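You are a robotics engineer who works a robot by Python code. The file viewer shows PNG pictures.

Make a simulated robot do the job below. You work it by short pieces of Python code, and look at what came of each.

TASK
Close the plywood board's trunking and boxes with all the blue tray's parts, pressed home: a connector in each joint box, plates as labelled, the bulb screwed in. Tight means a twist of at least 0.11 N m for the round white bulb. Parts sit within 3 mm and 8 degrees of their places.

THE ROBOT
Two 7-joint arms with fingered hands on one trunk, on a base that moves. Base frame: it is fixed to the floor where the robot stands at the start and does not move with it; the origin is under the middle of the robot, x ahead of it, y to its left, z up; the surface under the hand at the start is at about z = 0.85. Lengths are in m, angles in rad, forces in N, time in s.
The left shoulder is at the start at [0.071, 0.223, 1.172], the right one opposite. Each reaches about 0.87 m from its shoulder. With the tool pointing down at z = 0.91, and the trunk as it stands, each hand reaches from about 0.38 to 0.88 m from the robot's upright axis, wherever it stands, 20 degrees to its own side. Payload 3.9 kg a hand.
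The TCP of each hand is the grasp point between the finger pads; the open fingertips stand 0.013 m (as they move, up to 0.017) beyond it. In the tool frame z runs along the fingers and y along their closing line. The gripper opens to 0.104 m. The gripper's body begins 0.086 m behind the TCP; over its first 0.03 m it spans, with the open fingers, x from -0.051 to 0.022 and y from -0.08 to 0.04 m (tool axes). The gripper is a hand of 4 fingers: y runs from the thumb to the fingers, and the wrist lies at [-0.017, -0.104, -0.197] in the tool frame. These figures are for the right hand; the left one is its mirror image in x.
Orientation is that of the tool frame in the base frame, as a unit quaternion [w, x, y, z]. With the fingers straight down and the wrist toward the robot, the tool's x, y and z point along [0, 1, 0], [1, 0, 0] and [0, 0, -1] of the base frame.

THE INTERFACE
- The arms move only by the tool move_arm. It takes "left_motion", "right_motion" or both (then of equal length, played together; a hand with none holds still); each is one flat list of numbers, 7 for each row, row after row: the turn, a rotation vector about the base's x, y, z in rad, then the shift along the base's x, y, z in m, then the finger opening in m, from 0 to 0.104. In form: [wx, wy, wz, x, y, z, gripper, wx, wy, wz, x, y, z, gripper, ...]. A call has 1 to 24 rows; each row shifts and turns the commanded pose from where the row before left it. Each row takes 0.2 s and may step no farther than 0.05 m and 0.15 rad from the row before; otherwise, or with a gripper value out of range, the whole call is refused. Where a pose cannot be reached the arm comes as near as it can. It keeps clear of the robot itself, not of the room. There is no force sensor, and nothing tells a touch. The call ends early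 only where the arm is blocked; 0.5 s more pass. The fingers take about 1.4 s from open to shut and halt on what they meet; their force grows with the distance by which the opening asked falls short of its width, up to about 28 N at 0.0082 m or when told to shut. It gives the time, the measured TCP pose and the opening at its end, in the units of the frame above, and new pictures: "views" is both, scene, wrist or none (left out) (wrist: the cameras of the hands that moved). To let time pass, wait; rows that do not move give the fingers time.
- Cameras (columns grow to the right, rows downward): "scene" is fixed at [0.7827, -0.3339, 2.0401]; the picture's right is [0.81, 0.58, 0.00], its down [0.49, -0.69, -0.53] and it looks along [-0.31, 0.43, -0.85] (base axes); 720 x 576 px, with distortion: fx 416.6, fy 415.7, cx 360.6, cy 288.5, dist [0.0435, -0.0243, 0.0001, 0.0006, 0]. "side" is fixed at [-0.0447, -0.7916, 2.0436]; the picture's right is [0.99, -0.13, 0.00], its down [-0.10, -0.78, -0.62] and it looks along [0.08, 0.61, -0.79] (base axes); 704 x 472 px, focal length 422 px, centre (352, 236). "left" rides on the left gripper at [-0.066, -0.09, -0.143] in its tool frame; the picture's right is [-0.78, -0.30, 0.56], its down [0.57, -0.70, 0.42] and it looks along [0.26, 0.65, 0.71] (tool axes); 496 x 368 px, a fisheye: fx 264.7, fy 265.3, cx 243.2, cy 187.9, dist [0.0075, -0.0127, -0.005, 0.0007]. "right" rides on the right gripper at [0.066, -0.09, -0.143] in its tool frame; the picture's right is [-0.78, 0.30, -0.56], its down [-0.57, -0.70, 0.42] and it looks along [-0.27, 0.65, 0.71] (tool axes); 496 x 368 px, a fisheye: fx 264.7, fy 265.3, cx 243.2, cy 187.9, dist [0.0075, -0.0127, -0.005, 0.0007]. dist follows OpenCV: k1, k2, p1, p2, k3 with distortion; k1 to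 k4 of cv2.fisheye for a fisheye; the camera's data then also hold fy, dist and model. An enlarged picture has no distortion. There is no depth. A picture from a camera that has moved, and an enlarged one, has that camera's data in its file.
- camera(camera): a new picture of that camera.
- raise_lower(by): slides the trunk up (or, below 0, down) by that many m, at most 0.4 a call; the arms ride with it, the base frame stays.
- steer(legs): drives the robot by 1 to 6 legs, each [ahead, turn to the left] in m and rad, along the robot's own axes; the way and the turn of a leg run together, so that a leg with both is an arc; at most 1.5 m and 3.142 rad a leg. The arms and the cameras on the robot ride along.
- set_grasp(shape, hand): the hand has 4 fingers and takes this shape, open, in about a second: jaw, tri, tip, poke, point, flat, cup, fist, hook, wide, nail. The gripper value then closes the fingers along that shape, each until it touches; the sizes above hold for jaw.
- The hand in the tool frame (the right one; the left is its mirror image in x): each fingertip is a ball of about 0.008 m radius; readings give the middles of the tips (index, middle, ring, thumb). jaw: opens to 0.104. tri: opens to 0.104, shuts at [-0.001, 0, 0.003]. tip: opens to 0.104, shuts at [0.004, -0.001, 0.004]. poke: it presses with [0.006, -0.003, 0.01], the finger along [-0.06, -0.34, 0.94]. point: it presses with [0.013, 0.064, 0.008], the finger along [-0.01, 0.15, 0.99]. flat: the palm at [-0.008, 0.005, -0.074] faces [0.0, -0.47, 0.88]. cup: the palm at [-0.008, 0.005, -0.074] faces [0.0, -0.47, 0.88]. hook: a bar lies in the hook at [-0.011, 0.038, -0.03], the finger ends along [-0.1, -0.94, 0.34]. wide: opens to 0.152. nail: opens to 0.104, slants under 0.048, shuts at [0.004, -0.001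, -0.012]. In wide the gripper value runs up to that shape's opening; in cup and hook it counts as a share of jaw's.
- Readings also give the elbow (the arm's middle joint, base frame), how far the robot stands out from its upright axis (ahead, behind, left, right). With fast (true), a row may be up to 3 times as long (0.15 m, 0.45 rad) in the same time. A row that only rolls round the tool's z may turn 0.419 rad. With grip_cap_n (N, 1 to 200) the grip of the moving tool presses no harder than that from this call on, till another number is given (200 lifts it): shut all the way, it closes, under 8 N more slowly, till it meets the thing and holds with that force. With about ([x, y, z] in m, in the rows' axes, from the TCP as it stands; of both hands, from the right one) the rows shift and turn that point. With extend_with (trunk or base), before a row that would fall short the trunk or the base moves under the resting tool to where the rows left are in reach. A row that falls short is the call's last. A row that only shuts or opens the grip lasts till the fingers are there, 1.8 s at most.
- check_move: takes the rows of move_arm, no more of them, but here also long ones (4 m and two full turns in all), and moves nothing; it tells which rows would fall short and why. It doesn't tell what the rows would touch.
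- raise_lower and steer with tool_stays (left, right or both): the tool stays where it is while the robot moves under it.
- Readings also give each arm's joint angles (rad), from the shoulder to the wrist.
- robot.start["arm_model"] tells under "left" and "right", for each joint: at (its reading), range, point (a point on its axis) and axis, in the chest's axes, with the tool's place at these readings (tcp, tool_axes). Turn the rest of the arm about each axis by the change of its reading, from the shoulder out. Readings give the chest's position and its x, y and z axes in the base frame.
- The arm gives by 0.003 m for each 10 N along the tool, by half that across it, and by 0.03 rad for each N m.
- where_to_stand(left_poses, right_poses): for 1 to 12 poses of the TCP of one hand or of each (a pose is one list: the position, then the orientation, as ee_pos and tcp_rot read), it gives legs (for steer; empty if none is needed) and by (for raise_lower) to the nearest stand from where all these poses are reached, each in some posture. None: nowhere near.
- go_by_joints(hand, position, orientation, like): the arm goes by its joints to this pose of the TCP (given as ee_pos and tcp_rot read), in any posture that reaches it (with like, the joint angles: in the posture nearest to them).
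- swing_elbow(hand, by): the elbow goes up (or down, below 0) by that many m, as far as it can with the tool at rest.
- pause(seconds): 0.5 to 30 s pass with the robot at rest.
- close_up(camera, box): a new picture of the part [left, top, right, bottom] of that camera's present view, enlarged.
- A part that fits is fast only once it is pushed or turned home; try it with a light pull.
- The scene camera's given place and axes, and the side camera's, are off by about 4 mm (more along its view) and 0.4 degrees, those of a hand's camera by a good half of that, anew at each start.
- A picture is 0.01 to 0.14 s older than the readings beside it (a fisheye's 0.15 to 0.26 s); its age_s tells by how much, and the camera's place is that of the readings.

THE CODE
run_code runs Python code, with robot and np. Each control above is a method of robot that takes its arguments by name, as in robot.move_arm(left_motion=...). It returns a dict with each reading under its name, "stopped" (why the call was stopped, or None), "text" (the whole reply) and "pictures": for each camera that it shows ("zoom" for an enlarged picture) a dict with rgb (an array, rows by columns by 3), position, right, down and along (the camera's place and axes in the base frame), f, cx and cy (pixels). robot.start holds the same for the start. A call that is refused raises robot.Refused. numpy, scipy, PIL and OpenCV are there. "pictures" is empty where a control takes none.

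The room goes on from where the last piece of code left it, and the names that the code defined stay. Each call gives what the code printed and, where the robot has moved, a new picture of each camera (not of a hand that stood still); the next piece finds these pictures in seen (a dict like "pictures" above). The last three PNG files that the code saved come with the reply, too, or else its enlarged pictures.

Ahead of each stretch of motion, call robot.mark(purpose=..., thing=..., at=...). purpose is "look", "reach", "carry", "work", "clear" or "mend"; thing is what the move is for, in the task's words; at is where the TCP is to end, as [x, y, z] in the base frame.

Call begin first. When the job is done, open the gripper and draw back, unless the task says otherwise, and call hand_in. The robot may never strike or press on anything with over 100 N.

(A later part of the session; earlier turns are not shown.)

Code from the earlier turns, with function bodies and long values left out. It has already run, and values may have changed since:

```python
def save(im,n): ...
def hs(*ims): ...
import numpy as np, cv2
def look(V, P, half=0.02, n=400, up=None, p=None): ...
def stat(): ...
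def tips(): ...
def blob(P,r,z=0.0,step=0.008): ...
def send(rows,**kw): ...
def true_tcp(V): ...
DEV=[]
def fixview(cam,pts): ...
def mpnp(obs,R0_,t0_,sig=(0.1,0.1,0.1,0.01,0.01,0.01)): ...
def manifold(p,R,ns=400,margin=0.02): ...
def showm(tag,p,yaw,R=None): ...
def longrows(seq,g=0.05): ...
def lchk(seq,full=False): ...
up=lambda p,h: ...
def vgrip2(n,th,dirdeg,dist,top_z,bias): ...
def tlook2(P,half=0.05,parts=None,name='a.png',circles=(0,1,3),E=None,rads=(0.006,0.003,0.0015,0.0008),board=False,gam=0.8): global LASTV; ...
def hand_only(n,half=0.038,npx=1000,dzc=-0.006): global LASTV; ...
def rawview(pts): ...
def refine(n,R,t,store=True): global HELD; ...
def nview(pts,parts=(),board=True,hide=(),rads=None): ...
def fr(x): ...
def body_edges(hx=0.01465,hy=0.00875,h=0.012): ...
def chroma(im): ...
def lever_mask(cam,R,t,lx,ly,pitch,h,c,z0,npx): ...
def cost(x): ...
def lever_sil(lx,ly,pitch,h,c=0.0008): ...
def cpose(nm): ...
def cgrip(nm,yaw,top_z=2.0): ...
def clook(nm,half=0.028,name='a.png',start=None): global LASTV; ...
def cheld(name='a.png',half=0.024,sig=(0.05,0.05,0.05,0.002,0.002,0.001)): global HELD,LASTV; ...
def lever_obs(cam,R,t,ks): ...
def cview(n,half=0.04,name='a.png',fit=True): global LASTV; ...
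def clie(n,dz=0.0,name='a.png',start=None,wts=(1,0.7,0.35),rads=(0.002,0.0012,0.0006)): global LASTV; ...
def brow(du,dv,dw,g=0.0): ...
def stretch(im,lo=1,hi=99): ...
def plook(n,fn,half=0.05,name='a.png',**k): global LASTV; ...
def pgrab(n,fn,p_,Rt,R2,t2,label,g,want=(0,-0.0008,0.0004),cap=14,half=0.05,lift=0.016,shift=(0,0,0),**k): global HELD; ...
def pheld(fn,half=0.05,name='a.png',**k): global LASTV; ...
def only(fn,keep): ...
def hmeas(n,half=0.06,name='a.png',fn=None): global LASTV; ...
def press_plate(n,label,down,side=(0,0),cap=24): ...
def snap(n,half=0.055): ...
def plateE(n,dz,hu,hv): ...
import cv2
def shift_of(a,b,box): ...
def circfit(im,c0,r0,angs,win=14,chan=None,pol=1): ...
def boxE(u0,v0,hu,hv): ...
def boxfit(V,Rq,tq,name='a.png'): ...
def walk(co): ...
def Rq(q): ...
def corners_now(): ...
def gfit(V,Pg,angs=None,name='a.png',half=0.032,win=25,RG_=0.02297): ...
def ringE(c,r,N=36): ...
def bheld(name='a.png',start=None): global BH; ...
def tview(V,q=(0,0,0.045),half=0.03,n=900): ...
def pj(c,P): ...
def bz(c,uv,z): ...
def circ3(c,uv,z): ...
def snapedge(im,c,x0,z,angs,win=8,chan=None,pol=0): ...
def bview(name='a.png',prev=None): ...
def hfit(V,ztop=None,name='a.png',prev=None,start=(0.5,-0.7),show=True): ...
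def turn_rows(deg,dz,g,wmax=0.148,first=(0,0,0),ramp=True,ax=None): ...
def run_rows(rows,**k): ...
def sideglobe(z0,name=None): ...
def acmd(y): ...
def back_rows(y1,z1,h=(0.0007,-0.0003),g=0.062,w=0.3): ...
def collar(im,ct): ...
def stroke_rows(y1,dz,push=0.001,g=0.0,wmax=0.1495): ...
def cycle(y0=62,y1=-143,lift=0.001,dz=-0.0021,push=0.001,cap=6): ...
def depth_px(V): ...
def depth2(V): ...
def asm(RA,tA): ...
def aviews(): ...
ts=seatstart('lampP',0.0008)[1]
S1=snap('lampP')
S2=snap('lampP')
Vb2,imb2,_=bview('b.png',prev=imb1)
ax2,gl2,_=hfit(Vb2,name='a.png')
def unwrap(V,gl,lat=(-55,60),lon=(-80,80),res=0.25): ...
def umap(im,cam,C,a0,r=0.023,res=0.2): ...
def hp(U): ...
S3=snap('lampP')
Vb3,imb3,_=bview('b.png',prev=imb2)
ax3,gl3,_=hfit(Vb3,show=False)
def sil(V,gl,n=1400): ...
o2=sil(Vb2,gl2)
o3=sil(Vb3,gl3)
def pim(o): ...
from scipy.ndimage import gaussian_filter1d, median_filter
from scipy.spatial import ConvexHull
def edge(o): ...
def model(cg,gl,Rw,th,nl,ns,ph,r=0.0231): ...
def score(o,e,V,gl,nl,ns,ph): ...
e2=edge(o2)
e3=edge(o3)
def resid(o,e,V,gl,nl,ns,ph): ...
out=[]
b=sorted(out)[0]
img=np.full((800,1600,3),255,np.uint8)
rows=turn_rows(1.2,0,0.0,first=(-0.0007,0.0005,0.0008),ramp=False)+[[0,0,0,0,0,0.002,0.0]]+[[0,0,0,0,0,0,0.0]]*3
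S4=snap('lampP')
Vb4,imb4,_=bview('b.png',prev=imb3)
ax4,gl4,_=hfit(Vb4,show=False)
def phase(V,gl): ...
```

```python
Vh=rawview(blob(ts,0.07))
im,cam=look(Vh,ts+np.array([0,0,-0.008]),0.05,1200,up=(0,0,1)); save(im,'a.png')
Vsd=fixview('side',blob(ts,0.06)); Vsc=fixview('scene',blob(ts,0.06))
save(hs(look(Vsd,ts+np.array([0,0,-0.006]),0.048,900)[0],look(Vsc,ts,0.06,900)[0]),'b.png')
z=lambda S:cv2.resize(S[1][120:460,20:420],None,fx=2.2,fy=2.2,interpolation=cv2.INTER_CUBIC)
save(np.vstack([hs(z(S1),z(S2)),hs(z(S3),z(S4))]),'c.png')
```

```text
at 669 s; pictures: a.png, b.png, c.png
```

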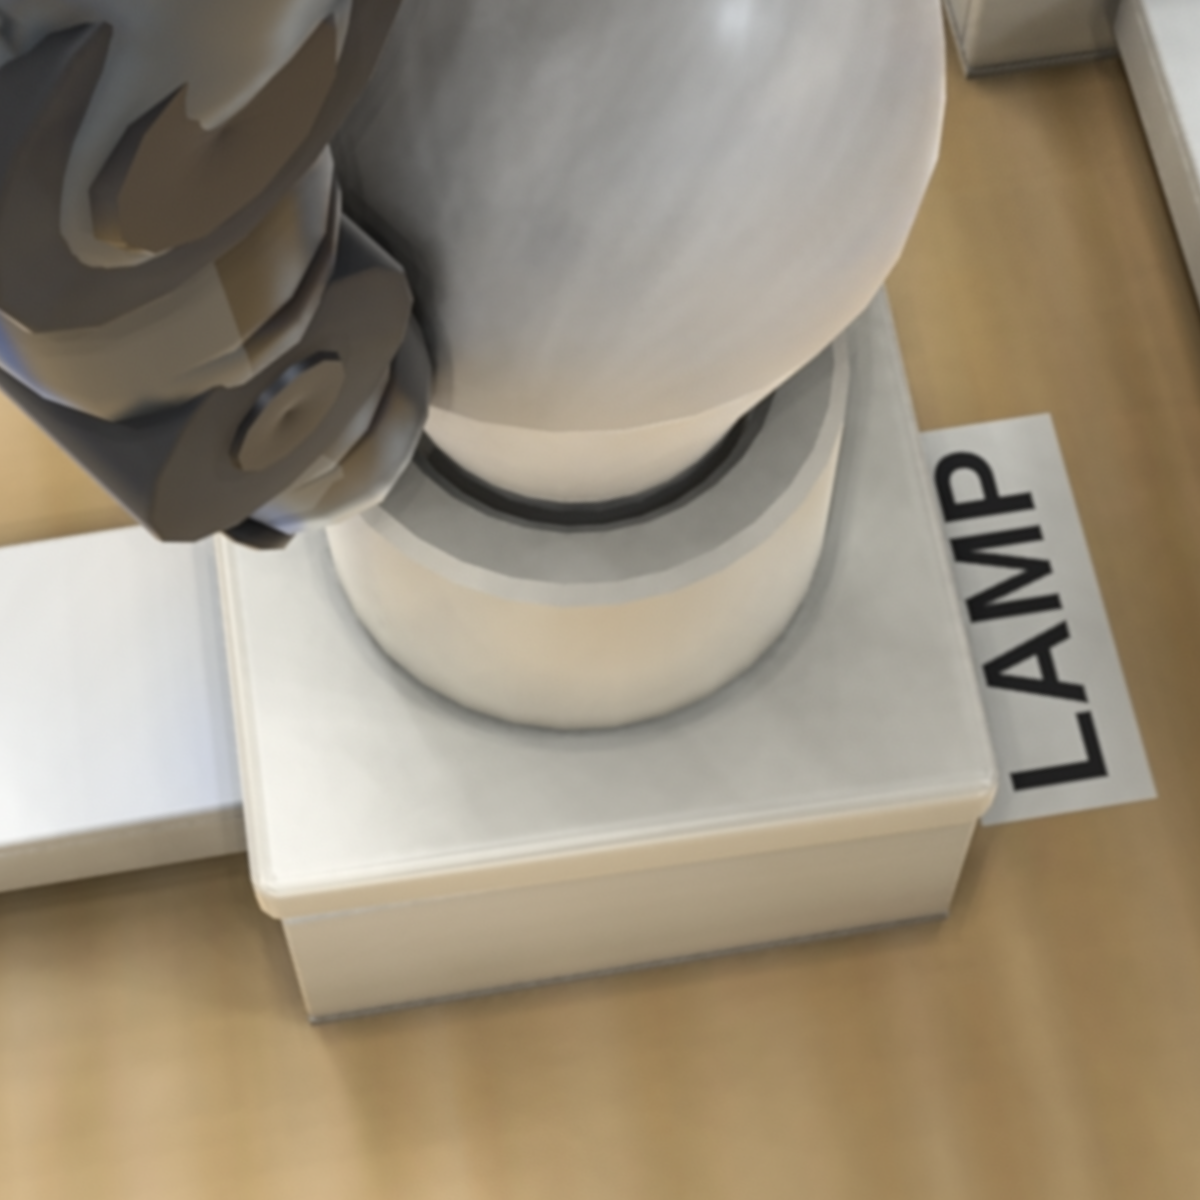

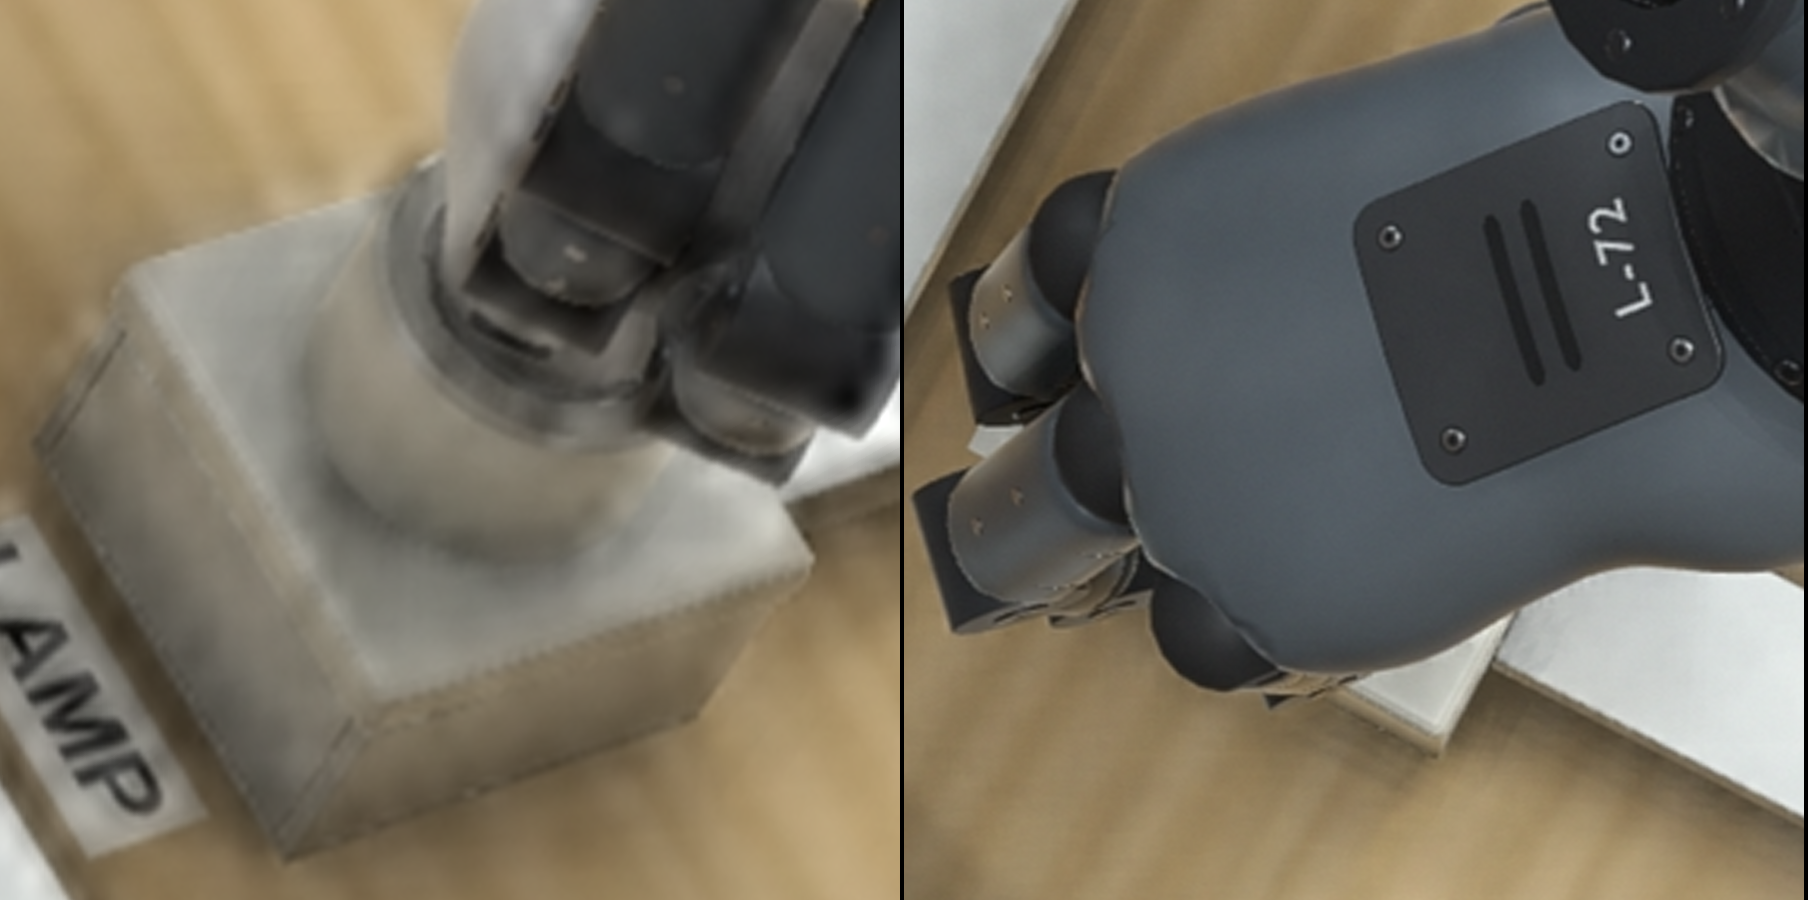

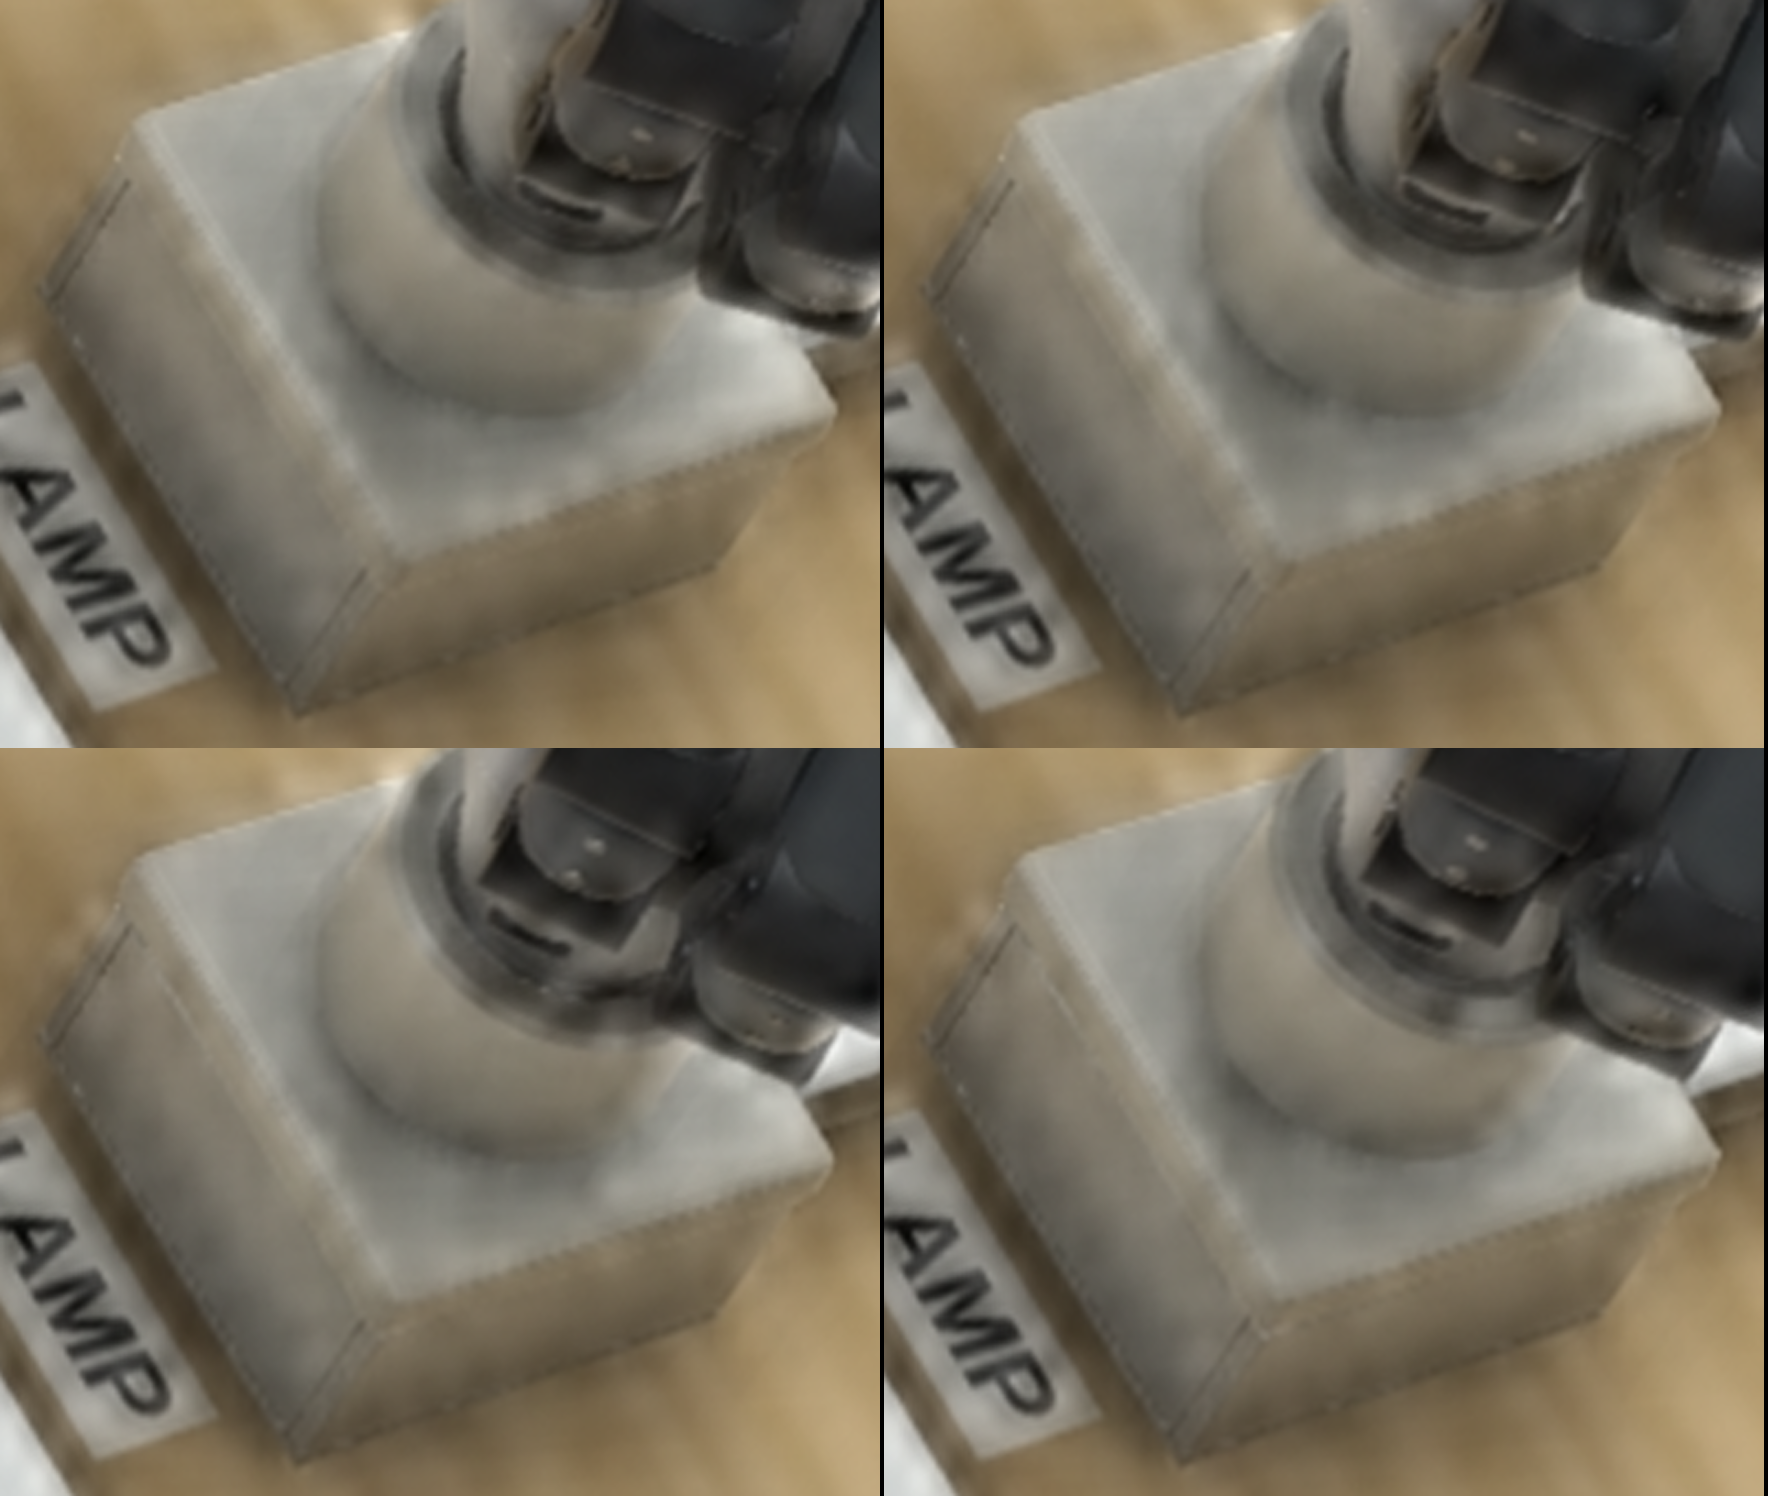

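```python
gv=press_plate('lampP','lamp plate',12.0,cap=20)
print(np.round(DEV[-1]*1000,1))
S5=snap('lampP'); print('plate',shift_of(S4[1],S5[1],(50,160,160,380)),shift_of(S4[1],S5[1],(170,300,400,420)))
save(np.vstack([hs(z(S2),z(S4)),hs(z(S1),z(S5))]),'c.png')
Vh5=rawview(blob(ts,0.07)); im5,cam=look(Vh5,ts+np.array([0,0,-0.008]),0.05,900,up=(0,0,1)); save(hs(look(Vh,ts+np.array([0,0,-0.008]),0.05,900,up=(0,0,1))[0],im5),'a.png')
Vb5,imb5,_=bview('b.png',prev=imb4); ax5,gl5,_=hfit(Vb5,show=False); print(depth_px(Vb5),phase(Vb5,gl5))
```

```text
t 670.4 tcp [ 699.5 -196.   957.8] yaw -127.20 tilt [-0.58 -0.65] gap 34.7 q [ 1.13  1.57 -1.31  1.46  2.41 -1.15 -1.39] elbow [0.54 0.12 1.26] chest z 1.205
tips [[-9.4, 26.2, 4.5], [11.4, 24.7, 4.2], [29.6, -4.3, -64.0], [0.7, -28.3, 2.7]]
give 8.1
[-2.3  2.   8.1]
plate (array([-0.05,  0.03], dtype=float32), 0.992) (array([-0.09,  0.31], dtype=float32), 0.964)
  holder axis in tool [-0.55  0.68] 27 res 0.07  globe [-0.09  0.44  3.76]  globe above holder top 34.34
(np.float64(610.1), np.float64(634.5), np.float64(24.4)) (np.float64(5.75), np.float64(0.74), np.float64(1.01))
at 670 s; pictures: scene, side, c.png, a.png, b.png
```

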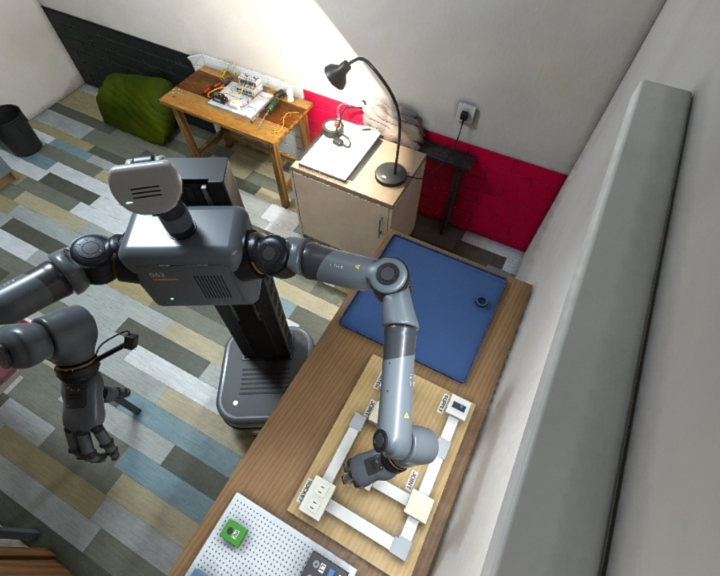

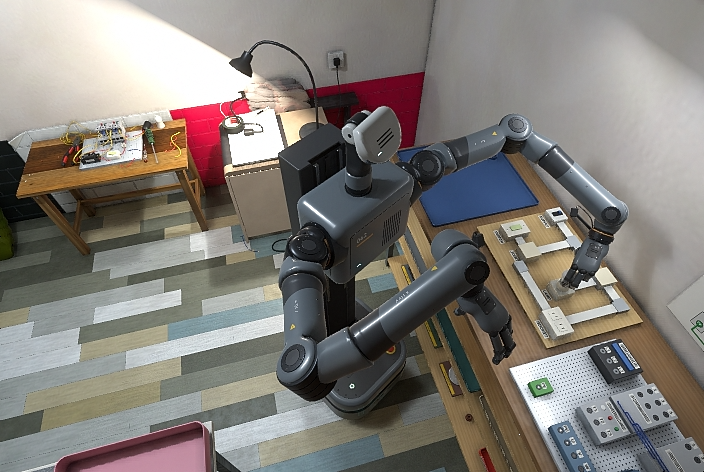

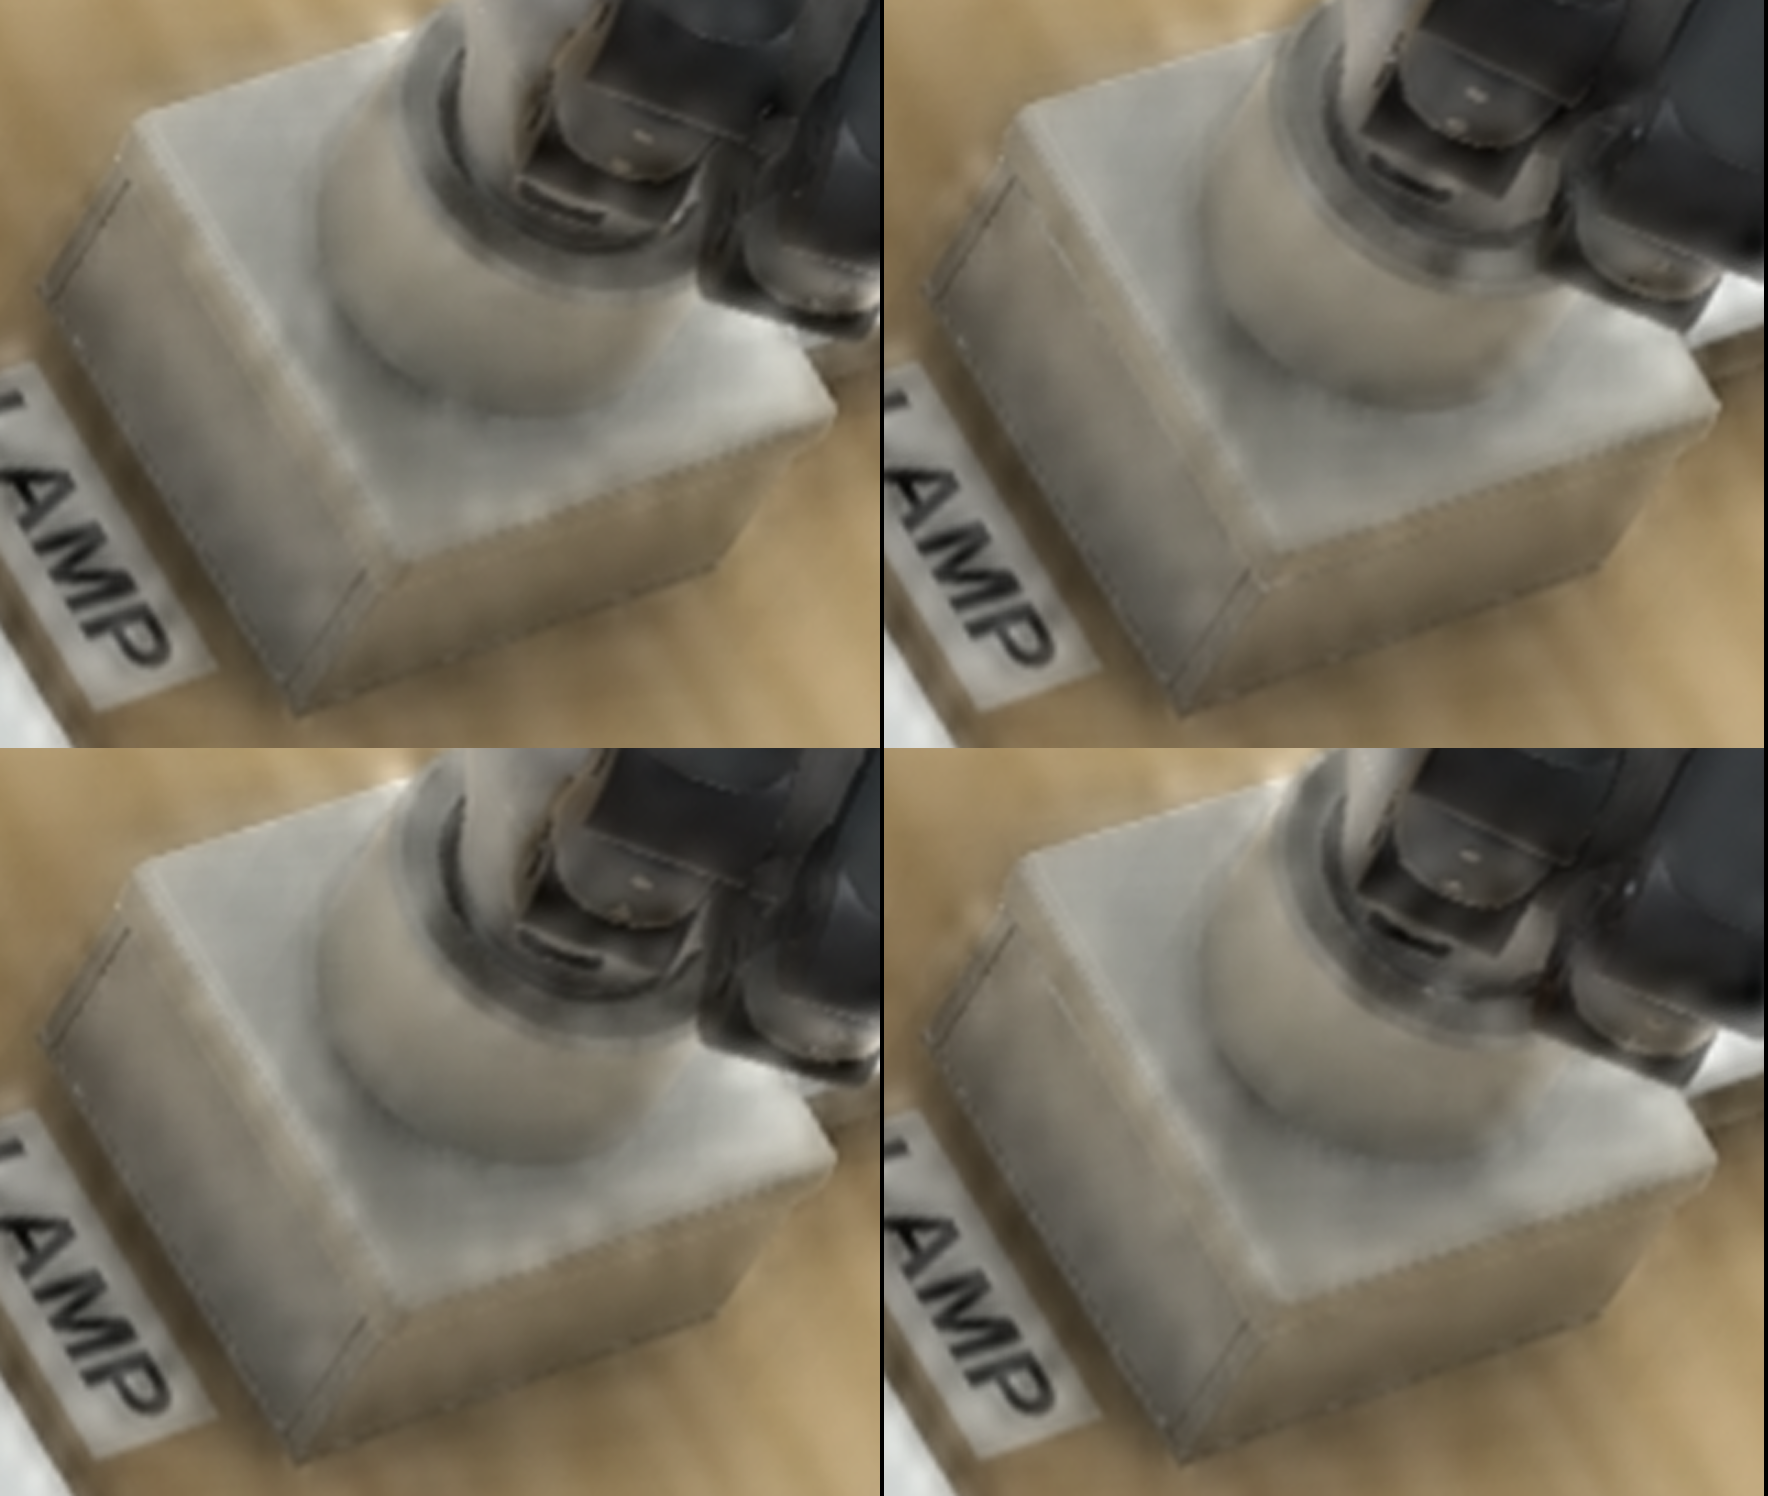

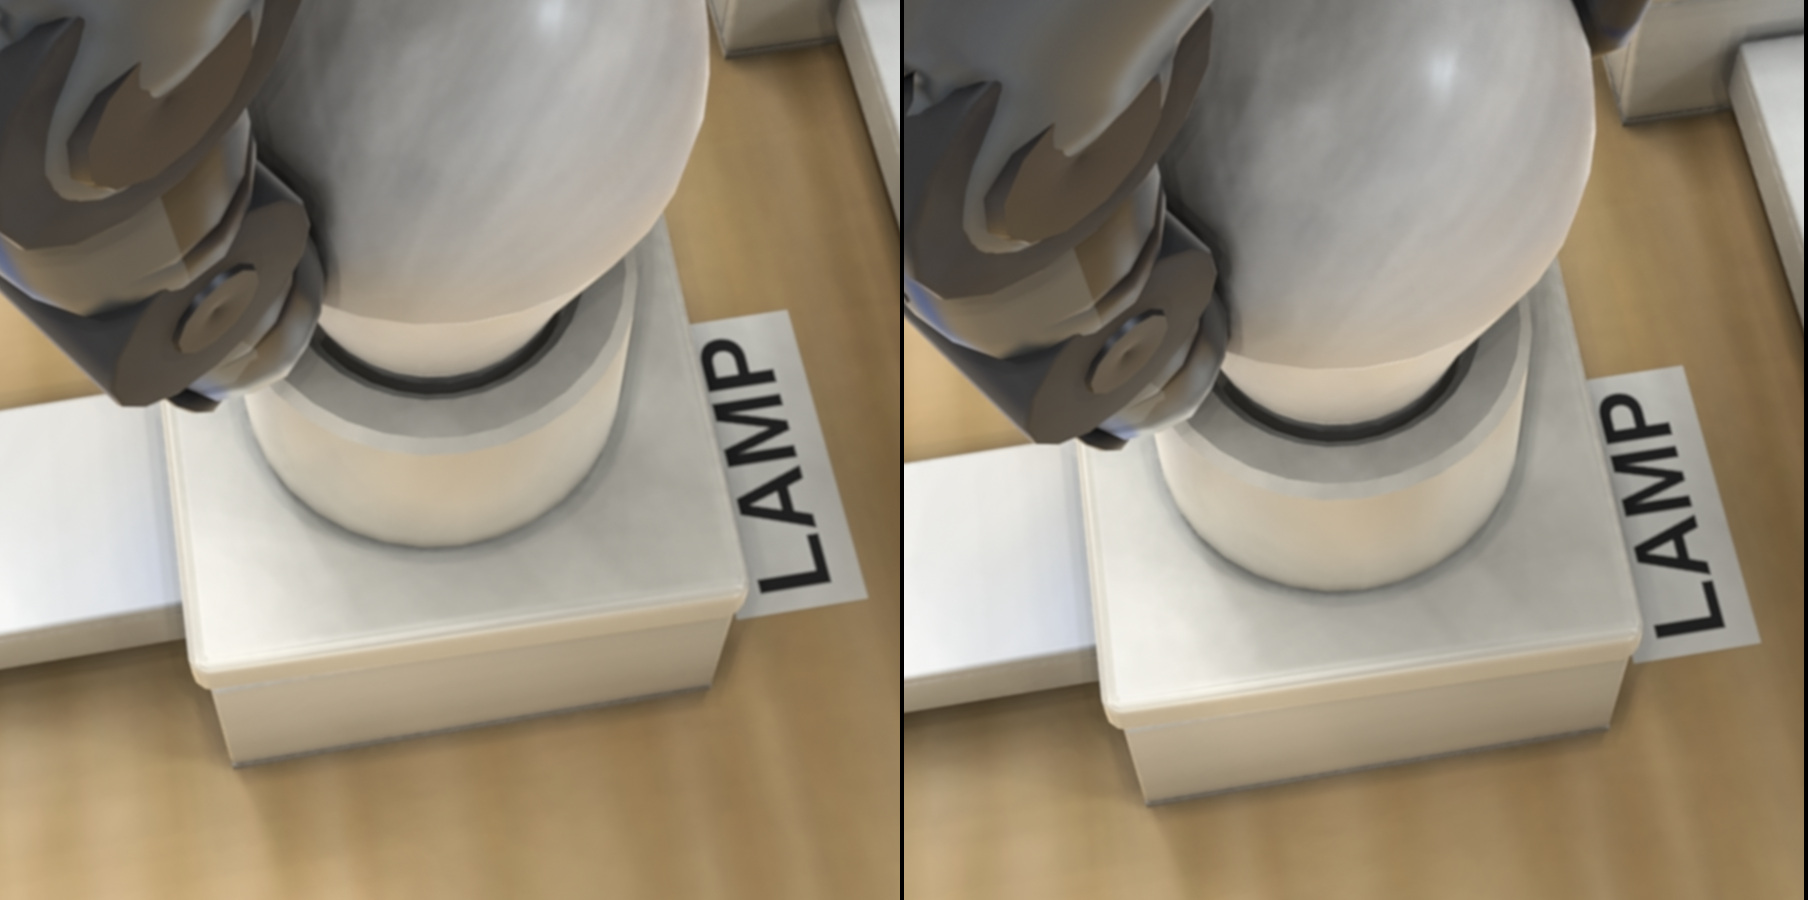

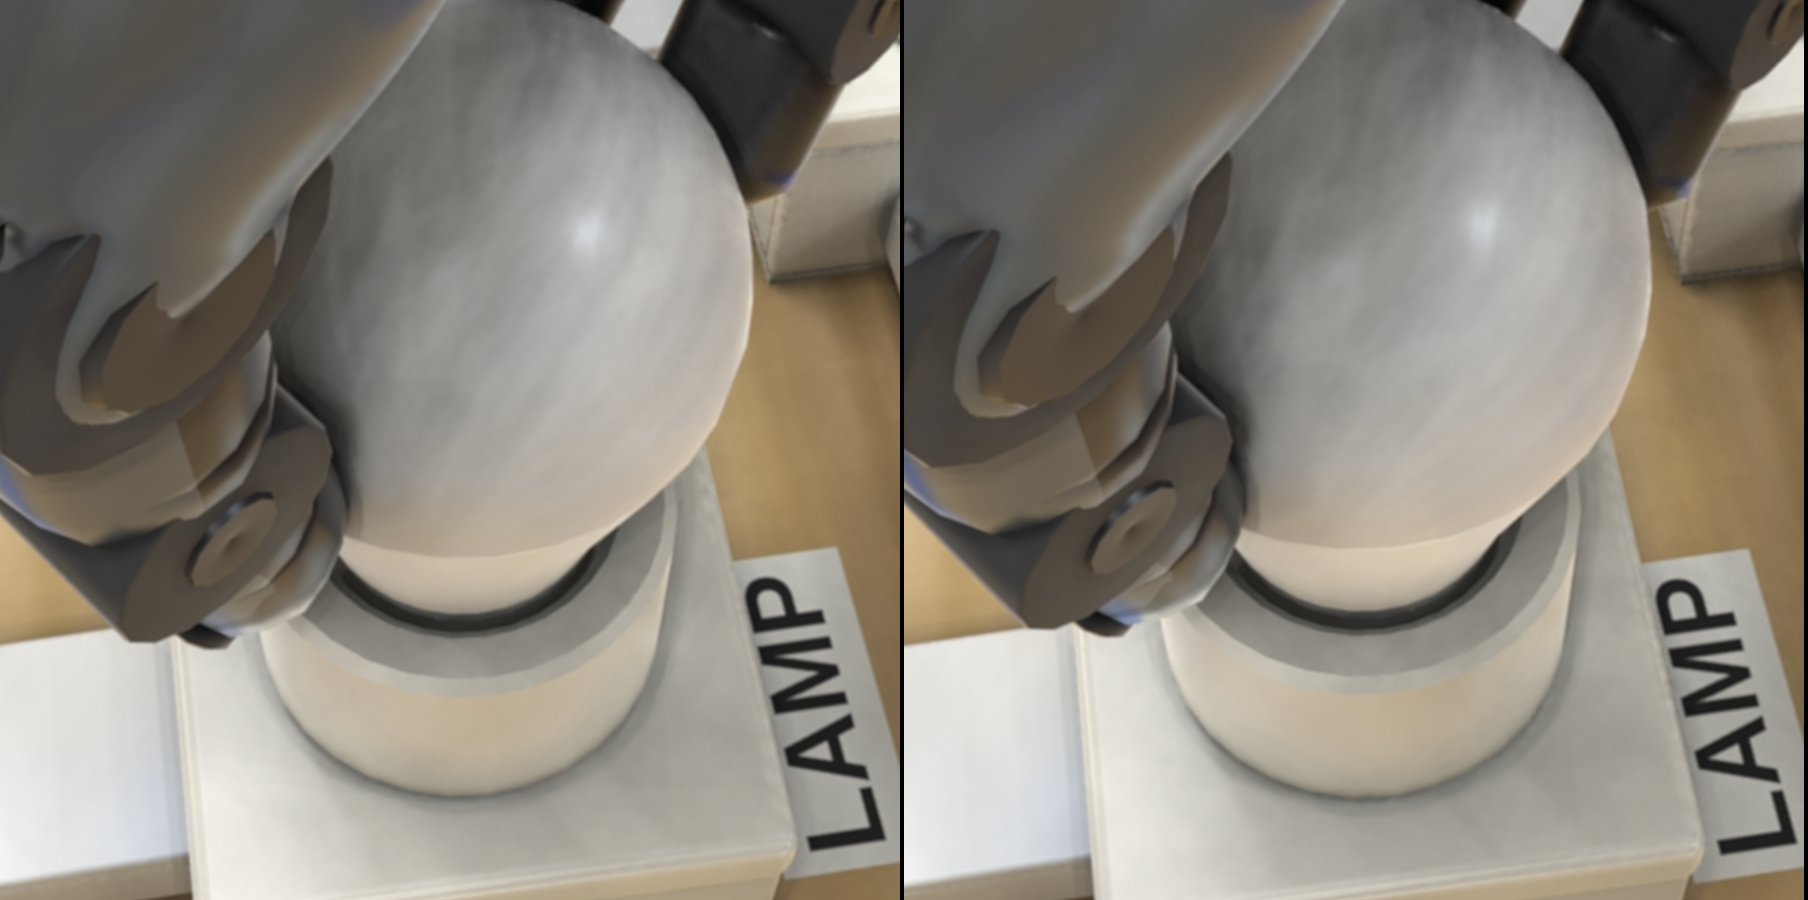

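```python
robot.mark(purpose='work',thing='lamp plate, tried with a light pull',at=[0.7003,-0.196,0.9605])
send([[0,0,0,0,0,0.005,0.0],[0,0,0,0,0,0.005,0.0],[0,0,0,0,0,0.0035,0.0]]+[[0,0,0,0,0,0,0.0]]*3,grip_cap_n=13); stat(); tips(); print(np.round(DEV[-1]*1000,1))
S6=snap('lampP'); print('plate',shift_of(S5[1],S6[1],(50,160,160,380)),shift_of(S5[1],S6[1],(170,300,400,420)))
save(hs(z(S5),z(S6)),'c.png')
Vb6,imb6,_=bview('b.png',prev=imb5); ax6,gl6,_=hfit(Vb6,show=False); print(depth_px(Vb6),phase(Vb6,gl6))
```

```text
t 671.7 tcp [ 698.2 -196.1  961.5] yaw -127.56 tilt [-0.11 -0.33] gap 35.5 q [ 1.13  1.58 -1.3   1.47  2.41 -1.17 -1.38] elbow [0.54 0.12 1.26] chest z 1.204
tips [[-9.4, 26.2, 4.5], [11.6, 24.5, 3.9], [29.6, -4.3, -64.0], [0.1, -28.1, 3.1]]
[-3.6  1.9 -1.7]
plate (array([ 0.07, -0.13], dtype=float32), 0.955) (array([ 0.46, -1.03], dtype=float32), 0.931)
  holder axis in tool [1.2  1.37] 27 res 0.04  globe [-0.34  0.79  5.04]  globe above holder top 36.76
(np.float64(613.8), np.float64(637.9), np.float64(24.2)) (np.float64(4.25), np.float64(0.57), np.float64(1.0))
at 672 s; pictures: scene, side, c.png, b.png
```

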